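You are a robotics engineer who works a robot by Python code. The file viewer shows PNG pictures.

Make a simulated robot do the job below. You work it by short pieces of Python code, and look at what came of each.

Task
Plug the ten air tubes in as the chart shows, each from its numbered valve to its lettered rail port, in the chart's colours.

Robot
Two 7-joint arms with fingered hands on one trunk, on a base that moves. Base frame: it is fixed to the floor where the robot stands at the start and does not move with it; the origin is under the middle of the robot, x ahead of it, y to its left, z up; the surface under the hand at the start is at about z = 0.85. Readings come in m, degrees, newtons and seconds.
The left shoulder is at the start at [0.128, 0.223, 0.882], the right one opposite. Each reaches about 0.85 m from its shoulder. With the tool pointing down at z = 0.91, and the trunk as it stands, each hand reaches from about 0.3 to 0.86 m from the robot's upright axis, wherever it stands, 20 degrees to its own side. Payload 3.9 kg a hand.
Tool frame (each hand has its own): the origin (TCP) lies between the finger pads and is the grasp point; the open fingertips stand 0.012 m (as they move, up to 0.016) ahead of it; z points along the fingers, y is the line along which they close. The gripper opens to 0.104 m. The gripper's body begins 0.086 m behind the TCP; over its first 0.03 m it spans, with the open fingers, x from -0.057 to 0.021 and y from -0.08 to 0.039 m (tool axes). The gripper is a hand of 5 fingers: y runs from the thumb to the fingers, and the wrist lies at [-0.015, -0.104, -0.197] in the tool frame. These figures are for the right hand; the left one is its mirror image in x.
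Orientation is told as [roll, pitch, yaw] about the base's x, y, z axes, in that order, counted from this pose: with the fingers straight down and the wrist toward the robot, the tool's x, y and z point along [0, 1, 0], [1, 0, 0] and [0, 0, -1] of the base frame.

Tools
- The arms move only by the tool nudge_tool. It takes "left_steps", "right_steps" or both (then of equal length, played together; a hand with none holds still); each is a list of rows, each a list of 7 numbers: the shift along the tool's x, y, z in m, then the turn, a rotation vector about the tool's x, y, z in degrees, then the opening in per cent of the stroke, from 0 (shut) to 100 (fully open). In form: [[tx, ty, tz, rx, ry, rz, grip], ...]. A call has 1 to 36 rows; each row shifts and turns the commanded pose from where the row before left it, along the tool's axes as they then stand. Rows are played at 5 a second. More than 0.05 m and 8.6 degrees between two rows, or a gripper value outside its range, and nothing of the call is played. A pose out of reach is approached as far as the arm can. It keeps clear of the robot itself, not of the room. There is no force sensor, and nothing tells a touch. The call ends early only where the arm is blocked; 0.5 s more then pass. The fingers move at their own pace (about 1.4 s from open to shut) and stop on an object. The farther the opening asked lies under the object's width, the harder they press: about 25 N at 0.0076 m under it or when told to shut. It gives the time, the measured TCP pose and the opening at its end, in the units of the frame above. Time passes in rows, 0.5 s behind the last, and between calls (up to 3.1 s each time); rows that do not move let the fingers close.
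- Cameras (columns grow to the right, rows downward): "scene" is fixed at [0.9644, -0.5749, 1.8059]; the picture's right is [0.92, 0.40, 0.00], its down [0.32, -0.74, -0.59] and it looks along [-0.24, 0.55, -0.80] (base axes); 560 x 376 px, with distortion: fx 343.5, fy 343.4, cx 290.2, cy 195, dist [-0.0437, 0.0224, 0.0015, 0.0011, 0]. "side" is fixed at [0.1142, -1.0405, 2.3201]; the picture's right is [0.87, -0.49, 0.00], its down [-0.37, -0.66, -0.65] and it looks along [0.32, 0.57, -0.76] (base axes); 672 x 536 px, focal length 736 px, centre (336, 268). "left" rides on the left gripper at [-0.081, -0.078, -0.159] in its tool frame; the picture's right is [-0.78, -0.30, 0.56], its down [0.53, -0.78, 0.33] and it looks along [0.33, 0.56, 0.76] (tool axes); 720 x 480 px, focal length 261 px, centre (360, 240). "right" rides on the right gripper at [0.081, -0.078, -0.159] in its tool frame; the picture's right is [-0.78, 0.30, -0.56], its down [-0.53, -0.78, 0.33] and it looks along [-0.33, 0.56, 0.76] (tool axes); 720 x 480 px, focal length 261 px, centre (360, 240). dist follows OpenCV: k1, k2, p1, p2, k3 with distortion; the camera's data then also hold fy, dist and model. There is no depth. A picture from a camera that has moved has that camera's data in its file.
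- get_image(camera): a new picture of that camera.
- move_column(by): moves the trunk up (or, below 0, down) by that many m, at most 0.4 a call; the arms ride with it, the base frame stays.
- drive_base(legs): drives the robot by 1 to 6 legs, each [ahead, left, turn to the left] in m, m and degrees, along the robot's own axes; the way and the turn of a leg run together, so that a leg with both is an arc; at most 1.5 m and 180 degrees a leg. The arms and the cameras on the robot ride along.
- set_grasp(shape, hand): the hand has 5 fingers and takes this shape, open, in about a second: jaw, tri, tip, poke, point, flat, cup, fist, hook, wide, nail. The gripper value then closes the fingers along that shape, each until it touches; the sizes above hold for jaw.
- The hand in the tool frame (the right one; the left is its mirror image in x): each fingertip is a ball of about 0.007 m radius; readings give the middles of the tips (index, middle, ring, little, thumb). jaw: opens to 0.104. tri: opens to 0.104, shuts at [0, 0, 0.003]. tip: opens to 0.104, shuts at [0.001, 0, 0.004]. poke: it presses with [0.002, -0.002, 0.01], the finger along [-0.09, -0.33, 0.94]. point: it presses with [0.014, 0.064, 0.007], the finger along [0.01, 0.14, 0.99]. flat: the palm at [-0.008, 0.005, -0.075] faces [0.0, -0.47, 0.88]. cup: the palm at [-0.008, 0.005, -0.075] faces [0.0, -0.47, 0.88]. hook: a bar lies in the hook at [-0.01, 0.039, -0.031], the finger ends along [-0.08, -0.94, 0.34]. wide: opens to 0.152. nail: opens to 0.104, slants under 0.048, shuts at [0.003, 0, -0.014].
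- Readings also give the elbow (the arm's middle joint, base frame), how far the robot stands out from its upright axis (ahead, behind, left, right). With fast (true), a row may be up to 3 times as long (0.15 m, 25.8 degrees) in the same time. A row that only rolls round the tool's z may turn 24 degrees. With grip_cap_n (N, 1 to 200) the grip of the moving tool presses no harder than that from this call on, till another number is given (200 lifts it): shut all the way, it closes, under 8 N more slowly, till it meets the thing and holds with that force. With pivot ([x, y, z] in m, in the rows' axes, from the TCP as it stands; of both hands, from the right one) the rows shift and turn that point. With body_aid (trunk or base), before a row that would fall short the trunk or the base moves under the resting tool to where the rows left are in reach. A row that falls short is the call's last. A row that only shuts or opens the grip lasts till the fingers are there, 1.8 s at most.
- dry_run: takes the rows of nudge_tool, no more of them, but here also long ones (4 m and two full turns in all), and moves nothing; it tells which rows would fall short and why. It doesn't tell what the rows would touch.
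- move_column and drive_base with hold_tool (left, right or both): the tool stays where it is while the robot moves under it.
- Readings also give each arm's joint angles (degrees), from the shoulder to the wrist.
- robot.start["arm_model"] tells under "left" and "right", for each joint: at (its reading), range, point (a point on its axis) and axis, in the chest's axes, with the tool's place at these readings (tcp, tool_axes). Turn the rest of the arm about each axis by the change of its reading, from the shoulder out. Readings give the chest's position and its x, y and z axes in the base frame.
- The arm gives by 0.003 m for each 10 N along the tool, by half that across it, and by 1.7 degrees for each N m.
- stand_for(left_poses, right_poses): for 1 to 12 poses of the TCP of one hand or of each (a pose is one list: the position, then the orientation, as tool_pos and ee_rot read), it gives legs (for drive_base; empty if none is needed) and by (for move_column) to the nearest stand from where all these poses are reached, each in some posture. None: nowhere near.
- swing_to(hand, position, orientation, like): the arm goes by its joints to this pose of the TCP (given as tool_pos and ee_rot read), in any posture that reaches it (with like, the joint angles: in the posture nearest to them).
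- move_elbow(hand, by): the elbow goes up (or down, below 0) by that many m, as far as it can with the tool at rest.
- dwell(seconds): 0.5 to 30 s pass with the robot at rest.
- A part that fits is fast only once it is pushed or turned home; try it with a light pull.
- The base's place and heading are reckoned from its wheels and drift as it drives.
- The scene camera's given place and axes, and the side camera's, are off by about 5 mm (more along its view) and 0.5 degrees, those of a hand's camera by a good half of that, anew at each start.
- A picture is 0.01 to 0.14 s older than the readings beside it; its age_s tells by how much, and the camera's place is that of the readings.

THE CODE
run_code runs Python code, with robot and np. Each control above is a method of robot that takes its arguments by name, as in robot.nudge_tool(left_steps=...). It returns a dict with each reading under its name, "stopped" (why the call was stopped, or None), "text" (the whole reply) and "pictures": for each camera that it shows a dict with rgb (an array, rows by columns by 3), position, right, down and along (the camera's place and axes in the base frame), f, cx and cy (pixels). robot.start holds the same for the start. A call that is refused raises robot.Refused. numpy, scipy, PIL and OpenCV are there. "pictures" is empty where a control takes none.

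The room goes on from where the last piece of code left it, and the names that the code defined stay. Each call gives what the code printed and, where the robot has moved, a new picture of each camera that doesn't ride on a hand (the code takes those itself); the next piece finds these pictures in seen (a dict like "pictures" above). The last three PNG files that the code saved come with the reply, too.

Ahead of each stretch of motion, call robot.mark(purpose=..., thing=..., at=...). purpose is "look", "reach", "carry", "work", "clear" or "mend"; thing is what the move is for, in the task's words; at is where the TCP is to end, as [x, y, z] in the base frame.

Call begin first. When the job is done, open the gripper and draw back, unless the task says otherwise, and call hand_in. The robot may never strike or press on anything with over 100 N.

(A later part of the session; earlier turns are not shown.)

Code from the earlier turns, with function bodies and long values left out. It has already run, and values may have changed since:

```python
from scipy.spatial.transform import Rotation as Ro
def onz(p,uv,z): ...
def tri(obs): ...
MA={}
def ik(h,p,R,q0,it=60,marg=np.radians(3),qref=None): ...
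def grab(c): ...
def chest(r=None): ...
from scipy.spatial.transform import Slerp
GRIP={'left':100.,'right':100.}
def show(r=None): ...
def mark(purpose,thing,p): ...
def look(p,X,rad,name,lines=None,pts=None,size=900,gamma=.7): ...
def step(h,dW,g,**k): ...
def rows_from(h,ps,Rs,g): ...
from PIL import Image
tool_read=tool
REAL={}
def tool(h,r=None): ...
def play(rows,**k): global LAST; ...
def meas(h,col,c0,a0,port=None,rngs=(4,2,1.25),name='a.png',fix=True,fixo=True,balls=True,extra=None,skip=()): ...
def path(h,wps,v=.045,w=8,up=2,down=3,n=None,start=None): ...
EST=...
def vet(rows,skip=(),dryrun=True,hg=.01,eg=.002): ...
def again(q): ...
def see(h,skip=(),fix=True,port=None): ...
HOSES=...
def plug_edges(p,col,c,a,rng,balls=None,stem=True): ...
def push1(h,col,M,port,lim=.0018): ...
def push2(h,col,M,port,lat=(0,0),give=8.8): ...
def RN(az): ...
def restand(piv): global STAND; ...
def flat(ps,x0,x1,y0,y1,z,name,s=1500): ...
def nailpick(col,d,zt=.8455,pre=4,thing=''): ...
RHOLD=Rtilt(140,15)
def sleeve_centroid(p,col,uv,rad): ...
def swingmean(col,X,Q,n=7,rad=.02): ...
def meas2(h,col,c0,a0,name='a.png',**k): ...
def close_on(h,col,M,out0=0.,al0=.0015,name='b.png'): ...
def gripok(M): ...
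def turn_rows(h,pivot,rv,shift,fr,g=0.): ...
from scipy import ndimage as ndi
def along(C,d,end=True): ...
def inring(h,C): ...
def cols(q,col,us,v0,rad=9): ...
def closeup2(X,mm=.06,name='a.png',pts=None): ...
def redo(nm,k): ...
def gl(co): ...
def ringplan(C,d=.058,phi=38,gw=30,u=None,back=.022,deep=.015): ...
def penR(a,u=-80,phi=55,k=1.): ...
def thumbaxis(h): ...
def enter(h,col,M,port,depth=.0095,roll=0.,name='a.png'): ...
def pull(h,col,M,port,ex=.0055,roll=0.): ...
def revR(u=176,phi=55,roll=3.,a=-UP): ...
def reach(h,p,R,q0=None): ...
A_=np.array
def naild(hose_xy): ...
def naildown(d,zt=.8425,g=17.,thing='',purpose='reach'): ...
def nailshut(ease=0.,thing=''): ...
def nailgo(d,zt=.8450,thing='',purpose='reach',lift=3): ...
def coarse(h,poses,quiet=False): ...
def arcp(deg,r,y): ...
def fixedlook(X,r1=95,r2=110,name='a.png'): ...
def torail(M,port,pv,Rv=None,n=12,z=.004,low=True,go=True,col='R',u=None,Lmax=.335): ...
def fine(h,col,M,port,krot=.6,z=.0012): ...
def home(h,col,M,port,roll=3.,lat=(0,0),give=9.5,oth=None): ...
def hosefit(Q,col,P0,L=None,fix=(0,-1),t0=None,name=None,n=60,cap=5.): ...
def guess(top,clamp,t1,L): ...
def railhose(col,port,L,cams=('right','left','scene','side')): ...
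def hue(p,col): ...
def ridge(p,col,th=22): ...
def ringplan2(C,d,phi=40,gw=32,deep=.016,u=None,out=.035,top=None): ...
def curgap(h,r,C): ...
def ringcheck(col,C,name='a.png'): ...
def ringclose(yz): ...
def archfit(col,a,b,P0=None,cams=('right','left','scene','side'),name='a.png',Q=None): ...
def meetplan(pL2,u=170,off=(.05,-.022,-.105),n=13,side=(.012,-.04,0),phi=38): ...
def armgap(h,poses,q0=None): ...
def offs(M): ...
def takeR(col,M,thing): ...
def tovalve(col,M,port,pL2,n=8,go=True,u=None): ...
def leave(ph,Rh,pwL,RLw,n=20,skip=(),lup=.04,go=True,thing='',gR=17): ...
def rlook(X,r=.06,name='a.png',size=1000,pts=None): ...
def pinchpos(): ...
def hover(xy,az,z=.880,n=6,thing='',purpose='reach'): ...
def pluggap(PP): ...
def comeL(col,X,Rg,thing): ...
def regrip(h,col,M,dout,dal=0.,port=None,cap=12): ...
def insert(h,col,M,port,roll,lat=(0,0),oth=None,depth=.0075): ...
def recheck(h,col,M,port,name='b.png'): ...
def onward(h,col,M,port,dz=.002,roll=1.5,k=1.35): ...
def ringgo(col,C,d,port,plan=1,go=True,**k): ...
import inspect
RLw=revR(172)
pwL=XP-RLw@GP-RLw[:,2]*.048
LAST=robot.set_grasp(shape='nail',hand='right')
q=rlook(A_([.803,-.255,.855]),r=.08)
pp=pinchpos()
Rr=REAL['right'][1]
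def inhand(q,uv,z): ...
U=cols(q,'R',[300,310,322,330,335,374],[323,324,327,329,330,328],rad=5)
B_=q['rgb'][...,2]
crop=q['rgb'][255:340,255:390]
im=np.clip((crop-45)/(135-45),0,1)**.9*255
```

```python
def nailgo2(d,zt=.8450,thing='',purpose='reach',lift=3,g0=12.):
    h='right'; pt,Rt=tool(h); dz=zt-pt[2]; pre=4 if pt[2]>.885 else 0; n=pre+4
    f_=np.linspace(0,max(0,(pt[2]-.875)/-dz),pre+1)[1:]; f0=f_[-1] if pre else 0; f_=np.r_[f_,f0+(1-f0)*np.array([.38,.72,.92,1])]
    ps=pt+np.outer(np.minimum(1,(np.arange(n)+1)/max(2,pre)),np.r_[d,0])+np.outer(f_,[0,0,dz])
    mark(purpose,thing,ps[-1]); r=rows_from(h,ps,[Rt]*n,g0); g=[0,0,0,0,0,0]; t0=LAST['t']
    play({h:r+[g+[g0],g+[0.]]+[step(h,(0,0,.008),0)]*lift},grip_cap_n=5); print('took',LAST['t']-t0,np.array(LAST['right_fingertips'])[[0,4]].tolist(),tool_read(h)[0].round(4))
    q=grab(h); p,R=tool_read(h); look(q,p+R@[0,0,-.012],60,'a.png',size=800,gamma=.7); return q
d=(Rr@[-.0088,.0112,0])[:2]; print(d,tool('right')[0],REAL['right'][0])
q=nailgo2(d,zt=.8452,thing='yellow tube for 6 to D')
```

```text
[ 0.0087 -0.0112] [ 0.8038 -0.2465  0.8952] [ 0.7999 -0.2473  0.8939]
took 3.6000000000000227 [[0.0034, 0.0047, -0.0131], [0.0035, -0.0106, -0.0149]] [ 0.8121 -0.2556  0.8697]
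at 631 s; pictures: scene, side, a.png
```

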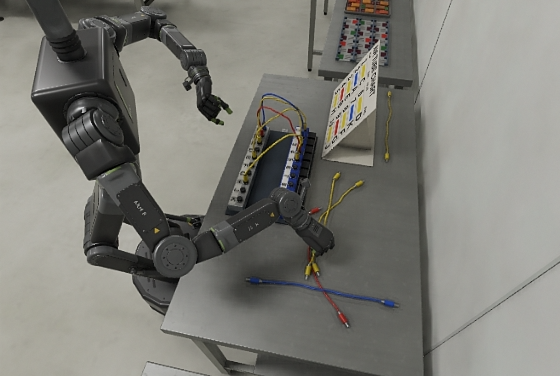

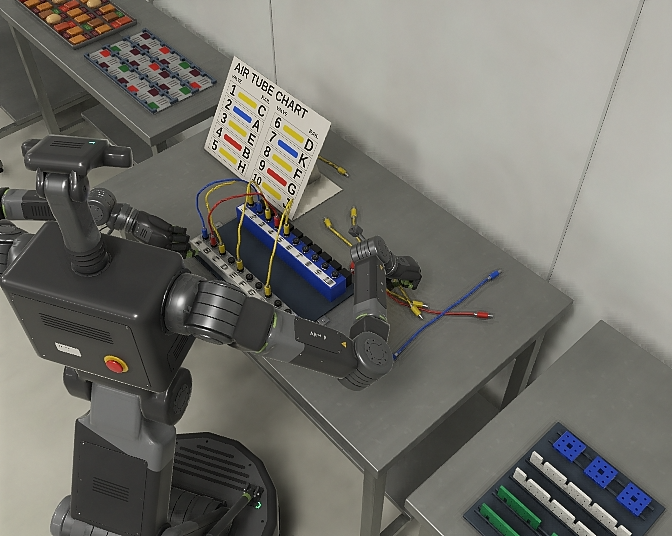

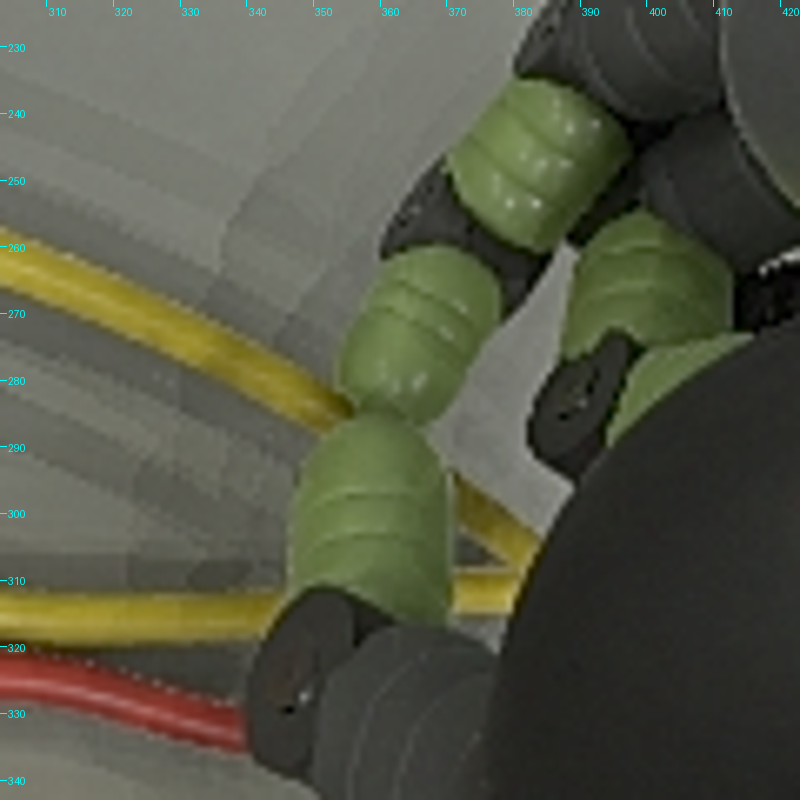

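```python
old=A_([[0.8141,-0.2188,0.8525],[0.8119,-0.2284,0.8525],[0.8093,-0.2399,0.853],[0.8086,-0.2473,0.854],[0.8073,-0.255,0.855],[0.8058,-0.2618,0.856],[0.7973,-0.2901,0.858],[0.7822,-0.2345,0.8525],[0.7857,-0.2446,0.8525],[0.7877,-0.2515,0.853],[0.7905,-0.2589,0.853]])
q=rlook(A_([.808,-.25,.862]),r=.06,pts=old)
Qf2=fixedlook(A_([.80,-.28,.855]),r1=22,r2=26,name='b.png'); print(np.array(robot.dry_run(right_steps=[[0,0,0,0,0,0,0]]).get('right_fingertips',[[0]*3]*5))[[0,4]])
```

```text
0 [0. 0. 0.]
[[0 0 0]
 [0 0 0]]
at 631 s; pictures: scene, side, a.png, b.png
```

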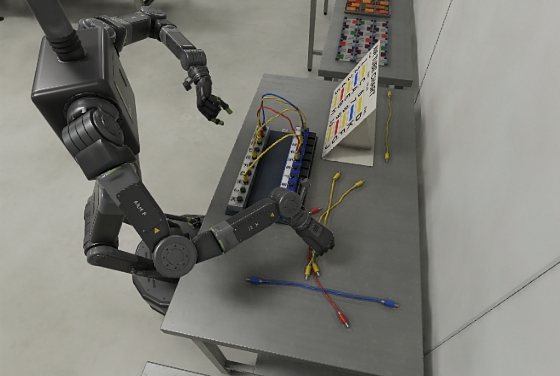

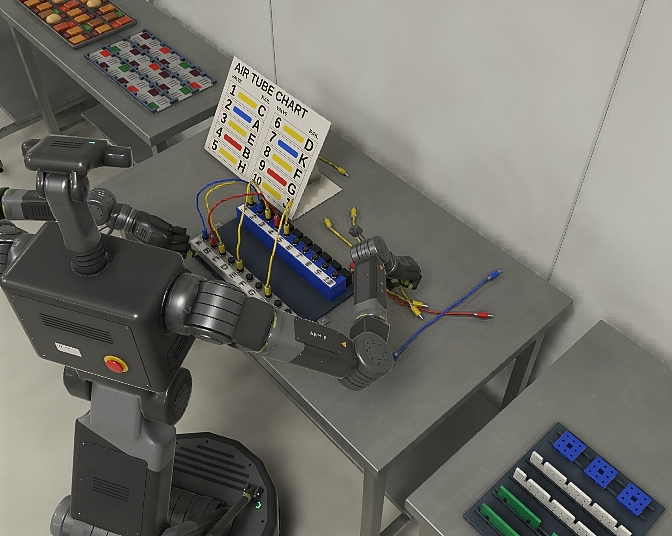

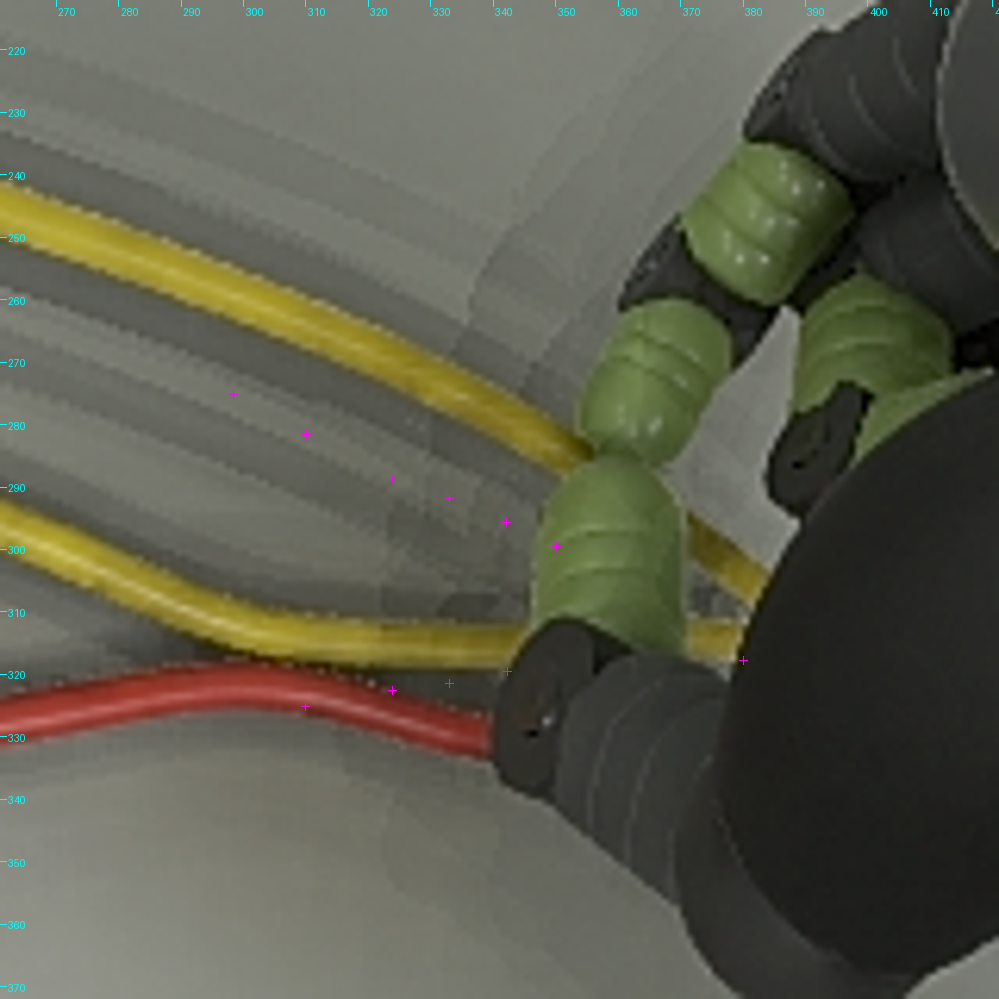

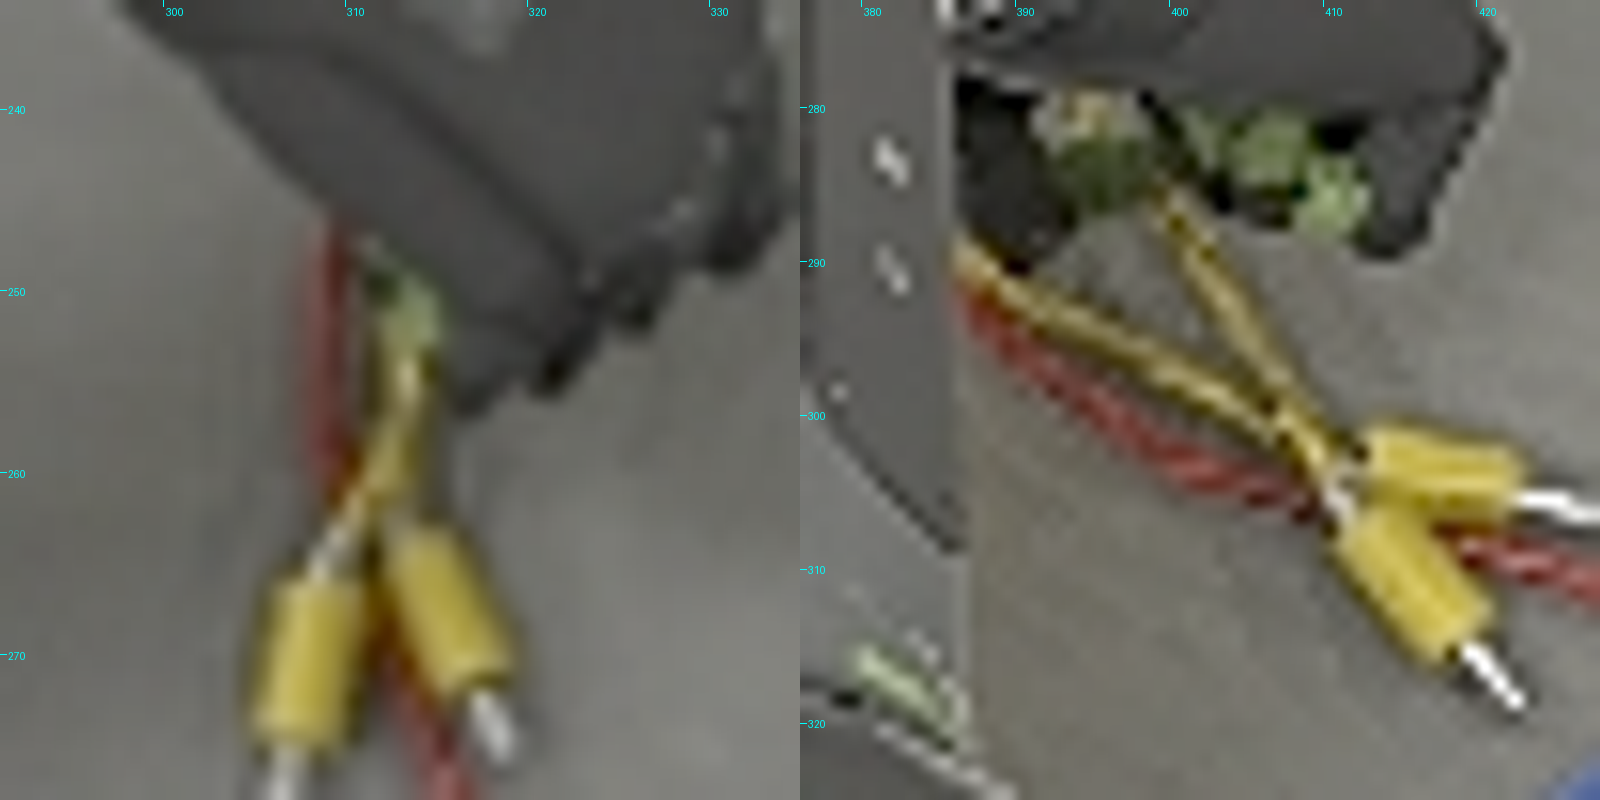

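```python
HOSES['5']=archfit('Y','H','5',cams=('left','scene','side'),name='b.png'); print(HOSES['5'].round(3)[::4])
OFF=A_([-.049,.047,-.267]); pa,Ra=tool('right'); XP=A_([.475,.082,1.0]); pe=XP-OFF
sl=Slerp([0,1],Ro.from_matrix([Ra,RHOLD])); Rk=lambda t: sl(t).as_matrix()
W=[(pa+A_([.001,.012,.06]),Ra,0),(A_([.815,-.19,1.03]),Rk(.1),0),(A_([.805,-.12,1.15]),Rk(.3),0),(A_([.74,-.115,1.26]),Rk(.6),0),(A_([.62,-.135,1.305]),Rk(.9),0),(A_([.535,-.085,1.295]),RHOLD,0),(pe,RHOLD,0)]
ps,Rs,gs=path('right',W,v=.036,w=6,up=4,down=7); rows={'right':rows_from('right',ps,Rs,gs)}
print(vet(rows)); PP=ps+OFF; print(np.c_[PP.round(3),pluggap(PP)])
```

```text
length 0.345 seen [36, 60, 60]
[[ 0.537 -0.07   0.934]
 [ 0.543 -0.066  0.955]
 [ 0.557 -0.057  0.971]
 [ 0.574 -0.046  0.987]
 [ 0.589 -0.038  1.003]
 [ 0.603 -0.032  1.02 ]
 [ 0.618 -0.025  1.037]
 [ 0.636 -0.016  1.052]
 [ 0.654 -0.006  1.063]
 [ 0.671  0.006  1.066]
 [ 0.686  0.02   1.057]
 [ 0.696  0.033  1.04 ]
 [ 0.702  0.041  1.019]
 [ 0.701  0.045  0.997]
 [ 0.697  0.045  0.974]]
28 rows; hands gap 0.182 at 27 env {'right': (0.011, 0)}
  right margin 1.0 joint 6 jump 10.0 min|q6| 73.0 err 0.0001 end [80, 28, -37, 117, 75, -107, 59] row max 0.041 5.4
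True
[[ 0.764 -0.21   0.608  0.295]
 [ 0.764 -0.208  0.622  0.288]
 [ 0.764 -0.204  0.644  0.278]
 [ 0.765 -0.195  0.673  0.263]
 [ 0.765 -0.18   0.704  0.241]
 [ 0.766 -0.161  0.735  0.219]
 [ 0.766 -0.142  0.765  0.2  ]
 [ 0.765 -0.122  0.795  0.174]
 [ 0.763 -0.099  0.825  0.146]
 [ 0.76  -0.081  0.855  0.125]
 [ 0.756 -0.073  0.885  0.115]
 [ 0.745 -0.071  0.918  0.107]
 [ 0.727 -0.069  0.952  0.094]
 [ 0.704 -0.068  0.981  0.08 ]
 [ 0.681 -0.069  1.     0.068]
 [ 0.65  -0.075  1.017  0.059]
 [ 0.615 -0.082  1.031  0.051]
 [ 0.58  -0.088  1.038  0.049]
 [ 0.546 -0.083  1.037  0.05 ]
 [ 0.509 -0.065  1.033  0.06 ]
 [ 0.487 -0.041  1.029  0.077]
 [ 0.482 -0.016  1.023  0.089]
 [ 0.478  0.01   1.017  0.076]
 [ 0.476  0.034  1.012  0.068]
 [ 0.475  0.054  1.007  0.067]
 [ 0.475  0.069  1.003  0.07 ]
 [ 0.475  0.079  1.001  0.073]
 [ 0.475  0.082  1.     0.071]]
at 631 s; pictures: scene, side, b.png
```

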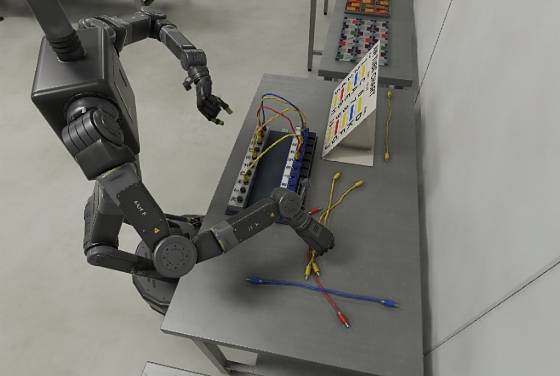

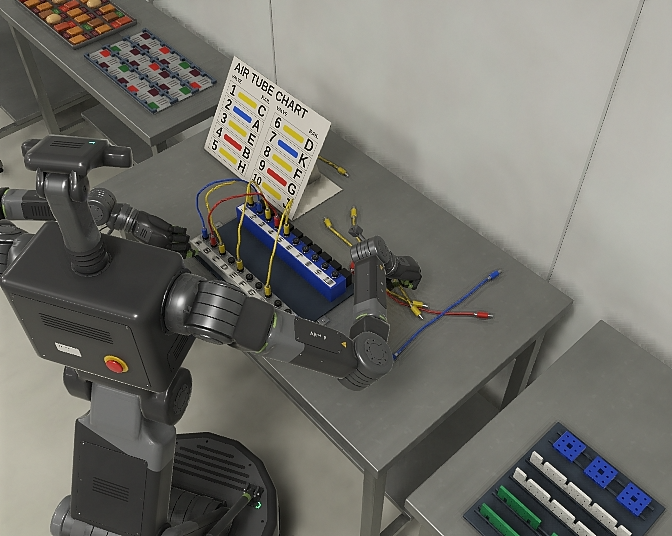

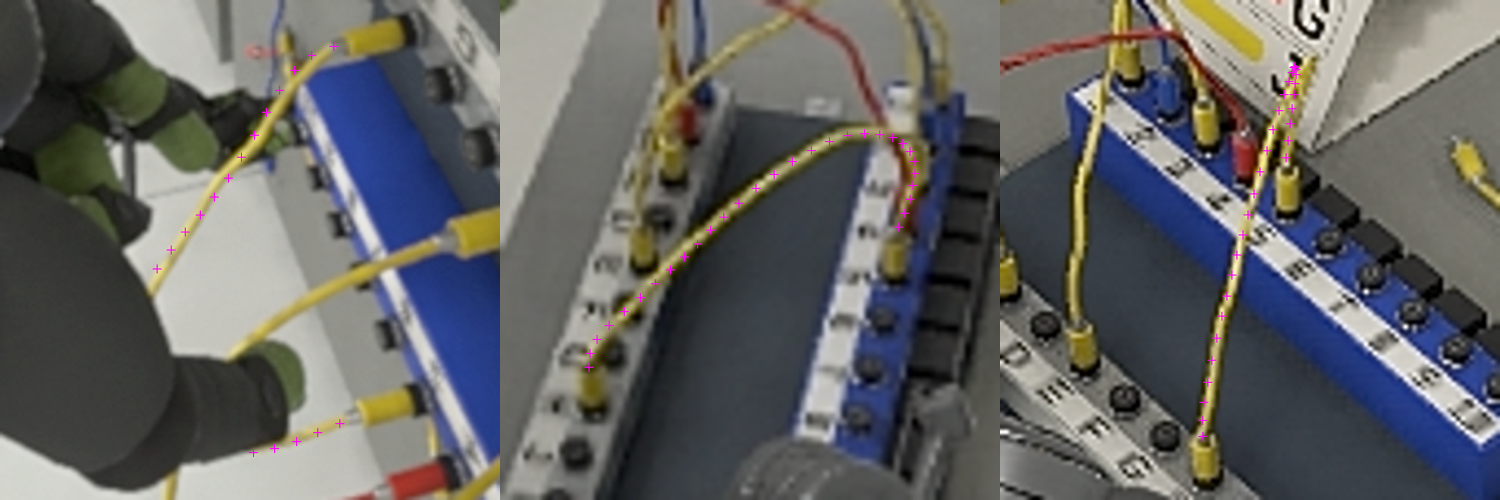

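```python
W=[(pa+A_([.002,.014,.06]),Ra,0),(A_([.825,-.175,1.03]),Rk(.05),0),(A_([.835,-.085,1.14]),Rk(.2),0),(A_([.815,-.075,1.225]),Rk(.45),0),(A_([.735,-.115,1.272]),Rk(.75),0),(A_([.62,-.145,1.28]),RHOLD,0),(A_([.535,-.09,1.275]),RHOLD,0),(pe,RHOLD,0)]
ps,Rs,gs=path('right',W,v=.037,w=6,up=4,down=7); rows={'right':rows_from('right',ps,Rs,gs)}
print(vet(rows)); PP=ps+np.array([np.r_[R_[:2,0]/np.linalg.norm(R_[:2,0])*.068,-.267] for R_ in Rs]); 
ch_=chest(); q_=np.radians(LAST['right_joint angles']); qq=[]
for p_,R_ in zip(ps,Rs): q_,e_=ik('right',ch_[1].T@(p_-ch_[0]),ch_[1].T@R_,q_,marg=np.radians(1)); qq.append(np.degrees(q_))
np.set_printoptions(linewidth=160,suppress=True); print(np.c_[PP.round(3),pluggap(PP),np.round(qq)]); print(np.degrees(MA['right']['lo']),np.degrees(MA['right']['hi']))
t_=robot.dry_run(right_steps=rows['right'])['text']; print(t_[:900])
```

```text
30 rows; hands gap 0.182 at 29 env {'right': (0.011, 0)}
  right margin 1.0 joint 6 jump 9.0 min|q6| 73.0 err 0.0002 end [79, 26, -35, 117, 73, -110, 58] row max 0.042 5.9
True
[[   0.829   -0.191    0.608    0.31    25.      51.     -28.      89.      22.     -74.      64.   ]
 [   0.829   -0.189    0.623    0.301   26.      51.     -28.      90.      23.     -76.      64.   ]
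 [   0.83    -0.183    0.646    0.288   28.      52.     -27.      92.      24.     -79.      63.   ]
 [   0.831   -0.173    0.675    0.27    31.      51.     -27.      94.      25.     -83.      62.   ]
 [   0.833   -0.154    0.705    0.248   36.      50.     -28.      94.      26.     -88.      60.   ]
 [   0.836   -0.131    0.734    0.227   42.      47.     -29.      94.      26.     -92.      58.   ]
 [   0.838   -0.108    0.763    0.208   47.      45.     -30.      92.      26.     -96.      57.   ]
 [   0.838   -0.082    0.791    0.186   52.      42.     -31.      90.      27.     -98.      54.   ]
 [   0.839   -0.054    0.819    0.167   58.      38.     -32.      87.      27.    -100.      52.   ]
 [   0.838   -0.03     0.846    0.154   63.      35.     -33.      84.      28.    -101.      50.   ]
 [   0.836   -0.017    0.875    0.147   67.      33.     -33.      81.      30.    -102.      47.   ]
 [   0.826   -0.012    0.908    0.135   70.      33.     -32.      80.      34.    -102.      41.   ]
 [   0.81    -0.009    0.94     0.12    74.      33.     -30.      80.      38.    -104.      36.   ]
 [   0.793   -0.01     0.963    0.105   76.      33.     -28.      80.      42.    -105.      32.   ]
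 [   0.767   -0.022    0.981    0.089   76.      35.     -25.      83.      48.    -107.      29.   ]
 [   0.735   -0.04     0.996    0.077   75.      37.     -22.      87.      54.    -111.      27.   ]
 [   0.7     -0.057    1.005    0.069   73.      39.     -18.      92.      60.    -113.      26.   ]
 [   0.663   -0.072    1.008    0.063   71.      43.     -16.      98.      68.    -114.      27.   ]
 [   0.622   -0.088    1.011    0.059   70.      47.     -14.     104.      77.    -114.      29.   ]
 [   0.582   -0.099    1.013    0.051   68.      49.     -11.     109.      85.    -114.      32.   ]
 [   0.546   -0.097    1.013    0.043   67.      49.     -10.     115.      89.    -114.      37.   ]
 [   0.508   -0.077    1.011    0.048   69.      47.     -13.     122.      91.    -114.      46.   ]
 [   0.484   -0.051    1.008    0.067   72.      44.     -17.     125.      90.    -114.      53.   ]
 [   0.479   -0.024    1.006    0.081   74.      40.     -21.     125.      87.    -113.      55.   ]
 [   0.475    0.003    1.005    0.079   75.      36.     -25.     124.      83.    -113.      57.   ]
 [   0.473    0.028    1.003    0.07    77.      33.     -29.     122.      80.    -112.      58.   ]
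 [   0.472    0.049    1.002    0.069   77.      30.     -31.     120.      77.    -111.      58.   ]
 [   0.472    0.065    1.001    0.071   78.      28.     -33.     118.      75.    -110.      58.   ]
 [   0.472    0.075    1.       0.075   79.      27.     -34.     117.      74.    -110.      58.   ]
 [   0.472    0.079    1.       0.075   79.      26.     -35.     117.      73.    -110.      58.   ]]
[ -66.  -23. -147.    2. -164. -115. -172.] [170. 147. 147. 144. 164. 115. 172.]
every row is in reach
right fingertips at the last pose, as now bent (base frame): [[0.508, 0.153, 1.281], [0.525, 0.136, 1.32], [0.54, 0.125, 1.322], [0.551, 0.12, 1.324], [0.503, 0.139, 1.282]]
at 631 s; pictures: scene, side
```

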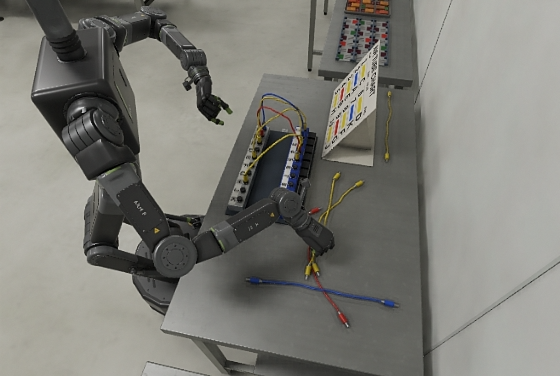

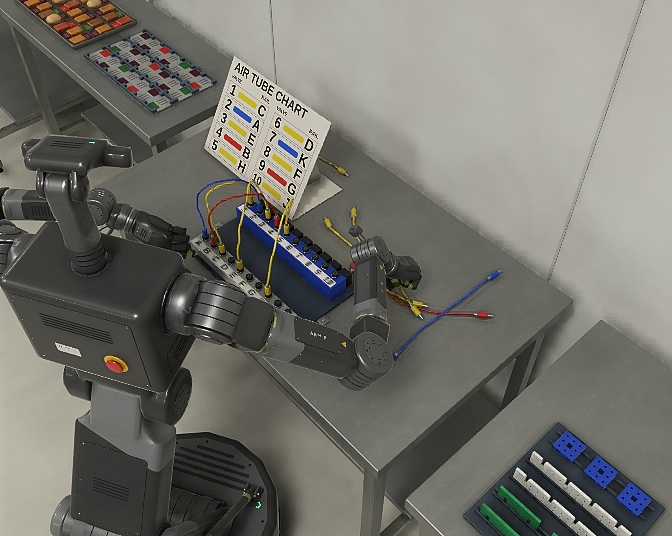

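```python
mark('carry','yellow tube for 6 to D, lower plug to the left hand',pe); play(rows,grip_cap_n=5); EST['right']=None; show(); print(np.array(LAST['right_fingertips'])[[0,4]].tolist())
Q=closeup2(XP,mm=.09)
```

```text
left: p [0.4332 0.0905 1.0291] open 0.0464 q [57.0, 57.7, -79.2, 131.5, 84.7, -24.9, -86.0] elbow [0.061 0.413 1.168]
right: p [0.5235 0.0357 1.2676] open 0.0 q [86.0, 34.5, -45.3, 117.9, 80.3, -99.1, 61.3] elbow [ 0.603 -0.301  1.262]
t 638.2 stopped None chest z 1.2681
[[0.0034, 0.0047, -0.0131], [0.0035, -0.0106, -0.0149]]
at 639 s; pictures: scene, side, a.png
```

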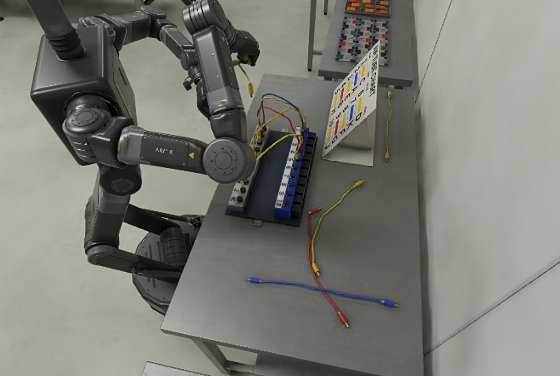

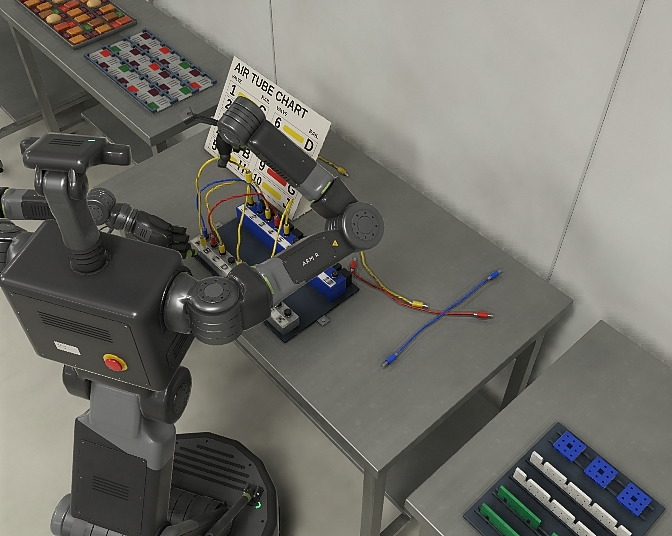

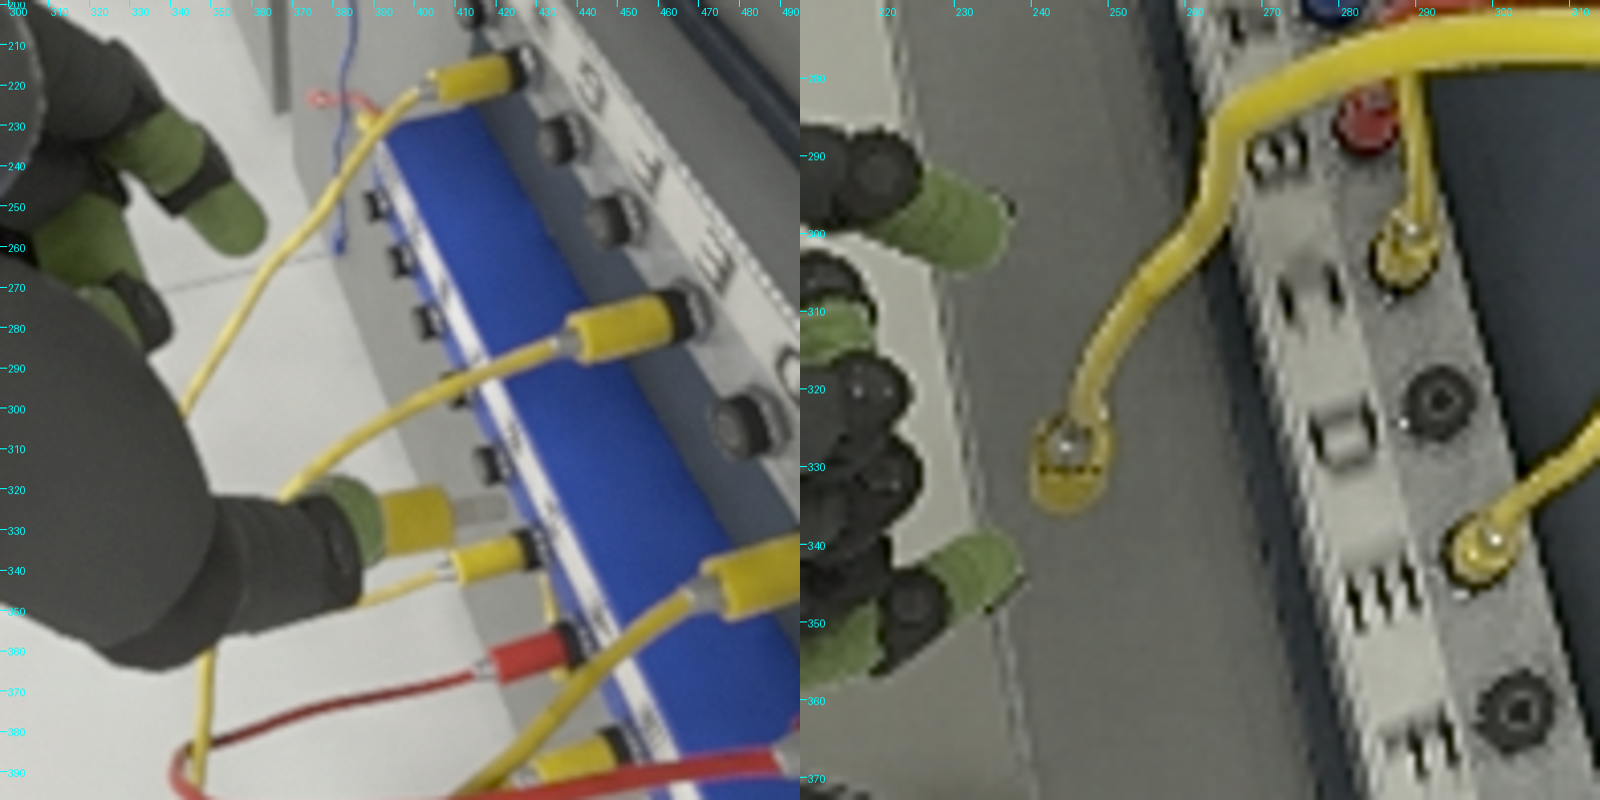

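```python
Q=[see('left',fix=True),see('right',fix=False)]
X,res=tri([(Q[0],A_([396,328.])),(Q[1],A_([245,330.]))]); print(X,res)
X,r=swingmean('Y',X,Q,rad=.016,n=8); Q=closeup2(X,mm=.05,pts=X[None])
```

```text
[0.4604 0.1051 1.0098] [ -0.211  -11.3225   3.8673 -21.7439]
rest [0.4756 0.1171 0.994 ] res [ 0.  -3.4  0.9 -6.9] swing mm [[0.0, 0.0], [0.0, 0.0]] [8, 8]
at 641 s; pictures: a.png
```

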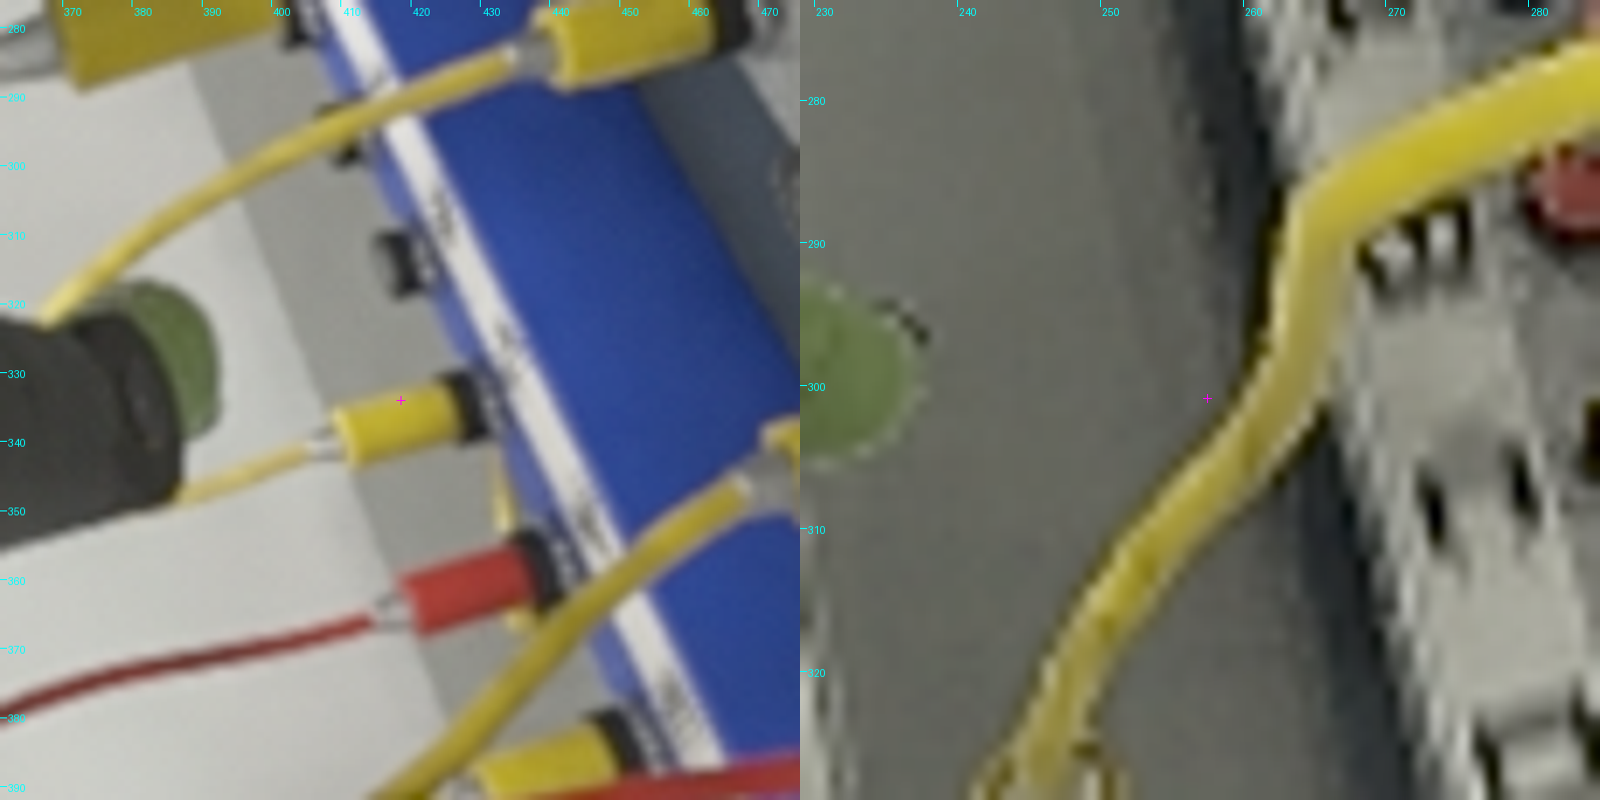

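```python
Q=closeup2(A_([.462,.085,1.005]),mm=.06)
```

```text
at 641 s; pictures: a.png
```

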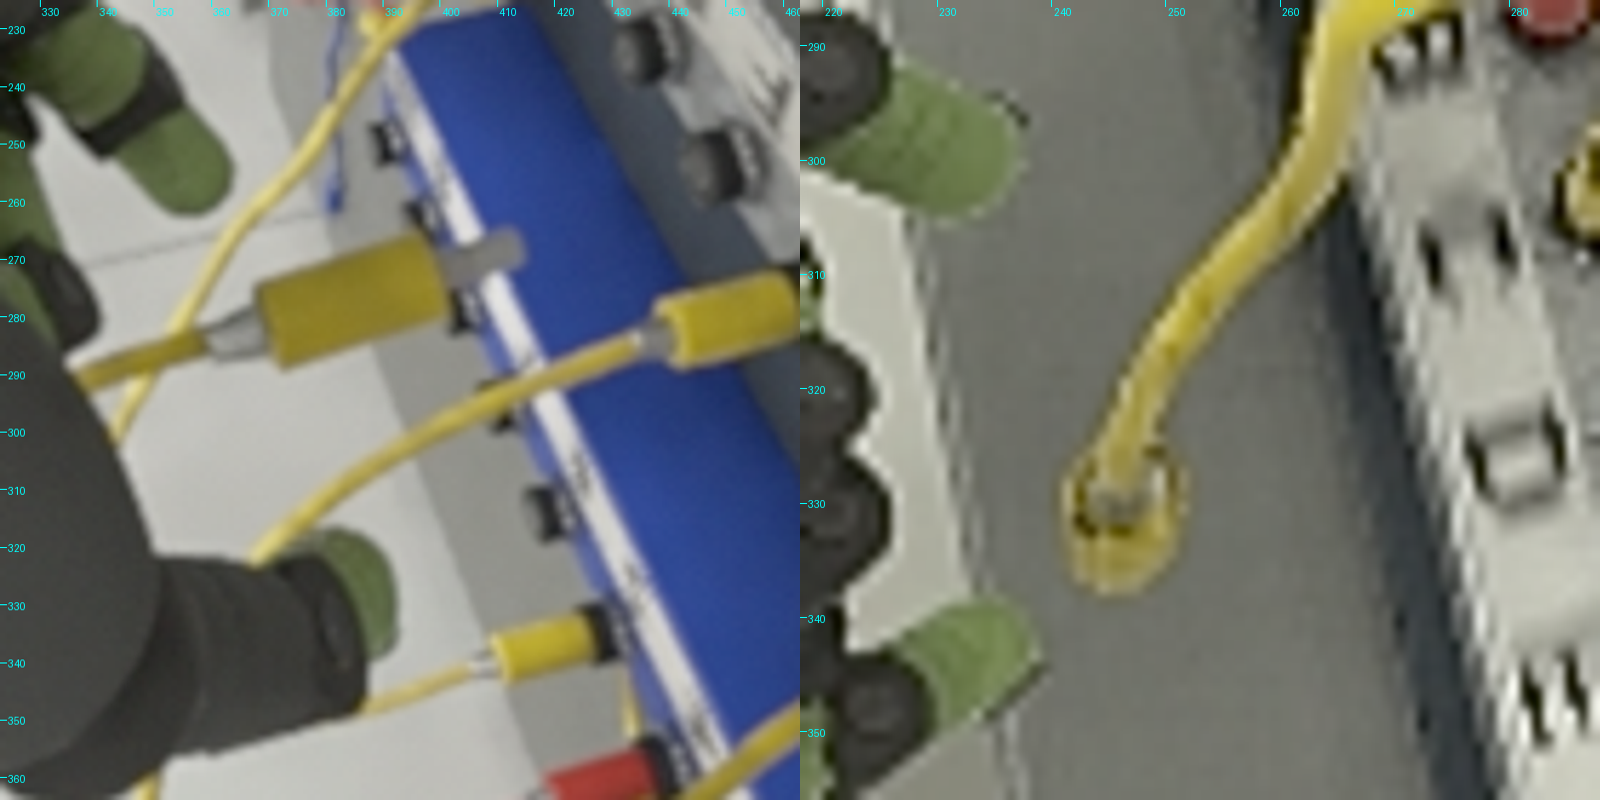

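```python
Q=[see('left',fix=True),see('right',fix=False)]
X,res=tri([(Q[0],A_([385,277.])),(Q[1],A_([246,331.]))]); print(X,res)
X,r=swingmean('Y',X,Q,rad=.016,n=6)
if r<3:
    M=comeL('Y',X,revR(172),'yellow tube, plug for port D')
```

```text
[0.4507 0.0737 1.0085] [-0.0095 -0.1056  0.0503 -0.1656]
rest [0.4508 0.074  1.0086] res [ 0.   0.2 -0.1  0.4] swing mm [[0.0, 0.0], [0.1, 0.1]] [6, 6]
8 rows; hands gap 0.181 at 1 env {'left': (0.102, 5)}
  left margin 12.0 joint 4 jump 4.0 min|q6| 25.0 err 0.0001 end [56, 53, -81, 128, 79, -25, -82] row max 0.009 0.1
fit [0.4536 0.0776 1.0091] [-0.133 -0.164 -0.977] [[0, 30, 0], [0, 0, 0]] [[None, -0.02, None], [None, None, None]]
Traceback (most recent call last):
  File "code288", line 4, in comeL
    mark('reach',thing,pe); play(rows); M=meas2('left',col,X,-UP); tipscheck('left',M,None); return M
                                          ~~~~~^^^^^^^^^^^^^^^^^^
  File "code315", line 2, in inhand
    def inhand(q,uv,z): X=onz(q,A_(uv,float),z); return (((X-pp)@Rr)[:2]*1e3).round(1).tolist(),X.round(4).tolist()
                          ~~~^^^^^^^^^^^^^^^^^^
  File "code3", line 21, in onz
    d=ray(p,uv); return p['position']+d*(z-p['position'][2])/d[2]
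  File "code3", line 16, in ray
    x=(uv[0]-p['cx'])/p['f']; y=(uv[1]-p['cy'])/p.get('fy',p['f'])
             ~^^^^^^
TypeError: string indices must be integers, not 'str'
at 645 s; pictures: scene, side
```

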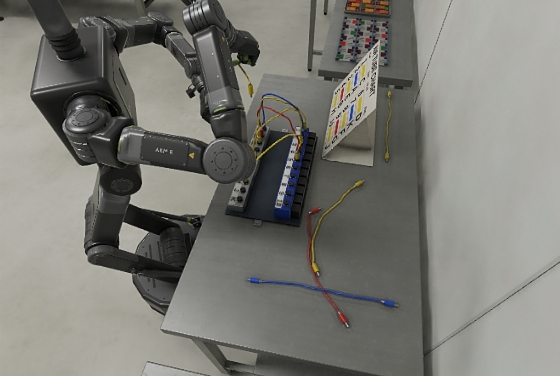

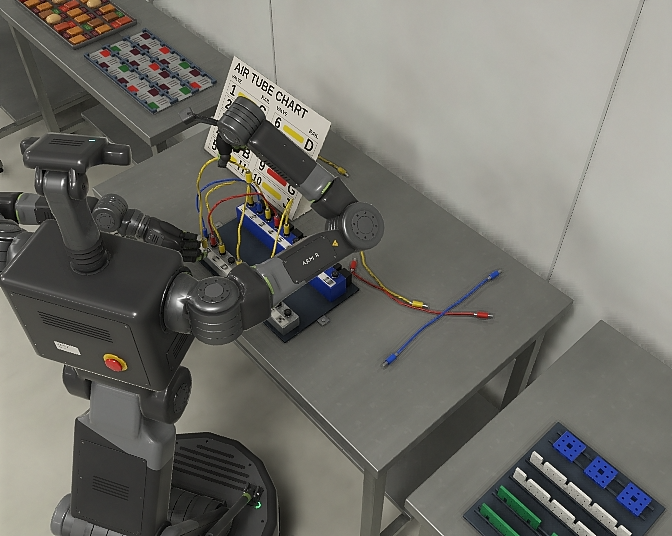

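```python
import linecache,re,gc,types
hits=[]
for k_,v_ in linecache.cache.items():
    if isinstance(v_,tuple) and len(v_)>2 and k_.startswith('code'):
        txt=''.join(v_[2])
        if 'def inhand' in txt: hits.append((k_,txt))
print([k_ for k_,_ in hits])
for k_,txt in hits:
    i=txt.index('def inhand'); print(k_,txt[i:i+900]); print('-----')
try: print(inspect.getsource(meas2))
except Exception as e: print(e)
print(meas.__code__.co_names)
```

```text
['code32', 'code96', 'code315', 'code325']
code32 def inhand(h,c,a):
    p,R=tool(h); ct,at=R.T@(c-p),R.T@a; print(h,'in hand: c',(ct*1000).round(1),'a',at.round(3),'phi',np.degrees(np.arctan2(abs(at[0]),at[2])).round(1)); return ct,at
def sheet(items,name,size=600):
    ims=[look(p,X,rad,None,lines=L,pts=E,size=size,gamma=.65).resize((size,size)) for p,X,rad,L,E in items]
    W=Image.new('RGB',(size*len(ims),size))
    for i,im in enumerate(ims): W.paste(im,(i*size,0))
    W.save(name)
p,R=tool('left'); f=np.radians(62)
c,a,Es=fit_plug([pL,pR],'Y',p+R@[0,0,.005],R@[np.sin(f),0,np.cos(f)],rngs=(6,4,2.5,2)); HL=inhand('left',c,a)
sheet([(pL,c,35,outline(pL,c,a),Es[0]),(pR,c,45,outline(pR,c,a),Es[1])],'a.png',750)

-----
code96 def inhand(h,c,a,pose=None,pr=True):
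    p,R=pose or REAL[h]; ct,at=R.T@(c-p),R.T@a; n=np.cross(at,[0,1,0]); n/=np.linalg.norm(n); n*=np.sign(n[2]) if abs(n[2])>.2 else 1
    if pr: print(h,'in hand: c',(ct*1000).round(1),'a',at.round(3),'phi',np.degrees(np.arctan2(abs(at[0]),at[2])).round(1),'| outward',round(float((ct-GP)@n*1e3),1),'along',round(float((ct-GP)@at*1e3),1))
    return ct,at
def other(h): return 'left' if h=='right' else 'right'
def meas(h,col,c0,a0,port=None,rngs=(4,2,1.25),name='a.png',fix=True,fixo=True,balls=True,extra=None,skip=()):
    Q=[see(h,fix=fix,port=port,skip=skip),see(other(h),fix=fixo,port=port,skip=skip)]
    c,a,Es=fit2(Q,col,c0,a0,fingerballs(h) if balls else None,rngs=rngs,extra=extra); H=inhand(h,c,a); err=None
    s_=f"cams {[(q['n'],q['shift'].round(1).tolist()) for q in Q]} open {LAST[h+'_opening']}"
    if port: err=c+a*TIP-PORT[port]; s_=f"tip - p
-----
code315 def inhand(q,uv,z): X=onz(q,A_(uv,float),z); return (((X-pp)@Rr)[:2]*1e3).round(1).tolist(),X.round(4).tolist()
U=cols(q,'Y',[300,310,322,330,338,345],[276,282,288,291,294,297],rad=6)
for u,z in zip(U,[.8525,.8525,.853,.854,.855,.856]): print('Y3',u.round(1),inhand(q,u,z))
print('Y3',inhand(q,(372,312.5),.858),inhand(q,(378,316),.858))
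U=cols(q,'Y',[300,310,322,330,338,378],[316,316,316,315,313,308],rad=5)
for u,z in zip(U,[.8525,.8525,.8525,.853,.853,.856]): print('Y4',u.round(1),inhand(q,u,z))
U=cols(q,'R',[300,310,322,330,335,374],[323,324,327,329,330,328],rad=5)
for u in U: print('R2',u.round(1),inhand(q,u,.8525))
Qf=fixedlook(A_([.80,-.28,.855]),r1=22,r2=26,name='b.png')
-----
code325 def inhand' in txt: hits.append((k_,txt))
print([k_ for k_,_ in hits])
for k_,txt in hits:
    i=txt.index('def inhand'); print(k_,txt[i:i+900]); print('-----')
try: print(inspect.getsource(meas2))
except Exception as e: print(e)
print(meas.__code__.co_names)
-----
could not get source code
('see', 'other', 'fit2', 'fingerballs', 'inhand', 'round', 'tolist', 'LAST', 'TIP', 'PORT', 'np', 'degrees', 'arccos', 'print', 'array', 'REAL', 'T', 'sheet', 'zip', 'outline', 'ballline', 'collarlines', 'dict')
at 645 s; pictures: none, as the robot has not moved
```

```python
txt=dict(hits)['code96']; i=txt.index('def inhand'); j=txt.index('def other'); exec(txt[i:j],globals())
import dis
def gl_(fn):
    out=set(); st_=[fn.__code__]
    while st_:
        c_=st_.pop()
        for ins in dis.get_instructions(c_):
            if ins.opname=='LOAD_GLOBAL': out.add(ins.argval)
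        st_+=[k for k in c_.co_consts if isinstance(k,types.CodeType)]
    return out
def closure_(names):
    seen_=set(); todo=list(names); data={}
    while todo:
        n_=todo.pop()
        if n_ in seen_: continue
        seen_.add(n_); o_=globals().get(n_)
        if isinstance(o_,types.FunctionType):
            for g_ in gl_(o_):
                if g_ in globals():
                    todo.append(g_)
                    if not isinstance(globals()[g_],(types.FunctionType,types.ModuleType,type)): data.setdefault(g_,[]).append(n_)
    return seen_,data
S_,D_=closure_('tool show mark step play glide turn_rows rows_from vet hosegap armgap reach see meas meas2 tipscheck closeup offs force fixedlook hpoint tri onz zoom look restand leg_to leave rlook hover hoseline pinchpos nailgo path coarse pluggap closeup2 swingmean comeL close_on regrip torail fine insert recheck onward pull railhose ringgo ringclose meetplan takeR tovalve archfit'.split())
PROT={n_:globals()[n_] for n_ in S_ if n_ in globals() and isinstance(globals()[n_],types.FunctionType)}
print({k_:(type(globals()[k_]).__name__,v_[:3]) for k_,v_ in D_.items()}); print(sorted(PROT))
```

```text
{'UP': ('ndarray', ['archfit', 'odoRt', 'guess']), 'PORT': ('dict', ['archfit', 'landfix', 'pnp']), 'REAL': ('dict', ['see', 'meas', 'inhand']), 'VAL': ('list', ['see', 'portobs', 'pull']), 'USED': ('set', ['see', 'envgap', 'restand']), 'EST': ('dict', ['see', 'tool', 'tovalve']), 'RAIL': ('list', ['see', 'portobs', 'restand']), 'LAB': ('dict', ['landfix', 'find_label', 'restand']), 'LT_': ('dict', ['find_label']), 'ST_': ('float', ['find_label', 'patch']), 'STAND': ('int', ['grab', 'tool_read', 'toB']), 'robot': ('Robot', ['pic', 'mark', 'play']), 'RT': ('ndarray', ['toT', 'tool_read', 'frT']), 'ODO': ('dict', ['camW',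 'tool_read', 'toB']), 'CAL': ('dict', ['camW']), 'PIV': ('dict', ['odoRt', 'restand']), 'MOUNT': ('dict', ['real']), 'GRIP': ('dict', ['hosefit', 'glide', 'play']), 'LAST': ('dict', ['tool_read', 'vet', 'chest']), 'RREF': ('ndarray', ['rpy2R']), 'NAME': ('dict', ['tovalve', 'ringgo', 'pull']), 'HOSES': ('dict', ['hosegap', 'pluggap', 'leave']), 'MA': ('dict', ['vet', 'ik', 'fk']), 'BOX': ('list', ['envgap']), 'TIP': ('float', ['correct', 'meas', 'plug_edges']), 'RS': ('float', ['outline', 'parts']), 'LS': ('float', ['outline', 'plug_edges', 'parts']), 'LT': ('float', ['outline', 'parts']), 'HC': ('float', ['collarlines']), 'RC': ('float', ['collarlines']), 'GP': ('ndarray', ['inhand', 'approach', 'gripok']), 'RST': ('float', ['plug_edges', 'parts']), 'RF': ('float', ['plug_edges', 'parts']), 'RV': ('ndarray', ['meetplan']), 'sl': ('Slerp', ['ringplan', 'ringplan2']), 'A_': ('builtin_function_or_method', ['ringplan2', 'railhose']), 'RVIEW': ('ndarray', ['torail']), 'TH': ('float64', ['leg_to'])}
['RN', 'Rtilt', 'adj', 'again', 'along', 'approach', 'archfit', 'armgap', 'armpts', 'ballline', 'ballsil', 'basis', 'blob', 'bluehue', 'boxdist', 'camM', 'camT', 'camW', 'chest', 'chroma', 'close_on', 'closeup', 'closeup2', 'coarse', 'collarlines', 'comeL', 'correct', 'cscore', 'curgap', 'cylpts', 'dense', 'dirfrom', 'enter', 'envgap', 'esearch', 'find_label', 'find_port', 'fine', 'fingerballs', 'fit2', 'fit_ball', 'fit_tips', 'fixedlook', 'fk', 'force', 'frT', 'gap', 'glide', 'grab', 'gray', 'green', 'gripR', 'gripok', 'guess', 'handballs', 'hd', 'held', 'hidden', 'home', 'hosefit', 'hosegap', 'hoseline', 'hover', 'hpoint', 'hue', 'hull', 'ik', 'inhand', 'inport', 'insert', 'landfix', 'least_squares', 'leave', 'leg_to', 'look', 'mark', 'meas', 'meas2', 'meetplan', 'move', 'nailgo',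 'ncol', 'odoRt', 'offs', 'onward', 'onz', 'other', 'outline', 'parts', 'patch', 'path', 'penR', 'pic', 'pinchpos', 'plan', 'play', 'plug_edges', 'pluggap', 'pnp', 'portobs', 'prof', 'proj', 'pull', 'railhose', 'ray', 'reach', 'real', 'recheck', 'rect', 'regrip', 'restand', 'rgbf', 'ridge', 'ringcheck', 'ringclose', 'ringgo', 'ringline', 'ringplan', 'ringplan2', 'rlook', 'rodr', 'rotang', 'rows_from', 'rpy2R', 'samp3', 'sample', 'sdist', 'see', 'sheet', 'show', 'sleeve_centroid', 'step', 'swingmean', 'takeR', 'thumbaxis', 'tipscheck', 'toB', 'toT', 'tool', 'tool_read', 'torail', 'tovalve', 'traj_of', 'tri', 'turn_rows', 'tz', 'vet', 'zoom']
at 645 s; pictures: none, as the robot has not moved
```

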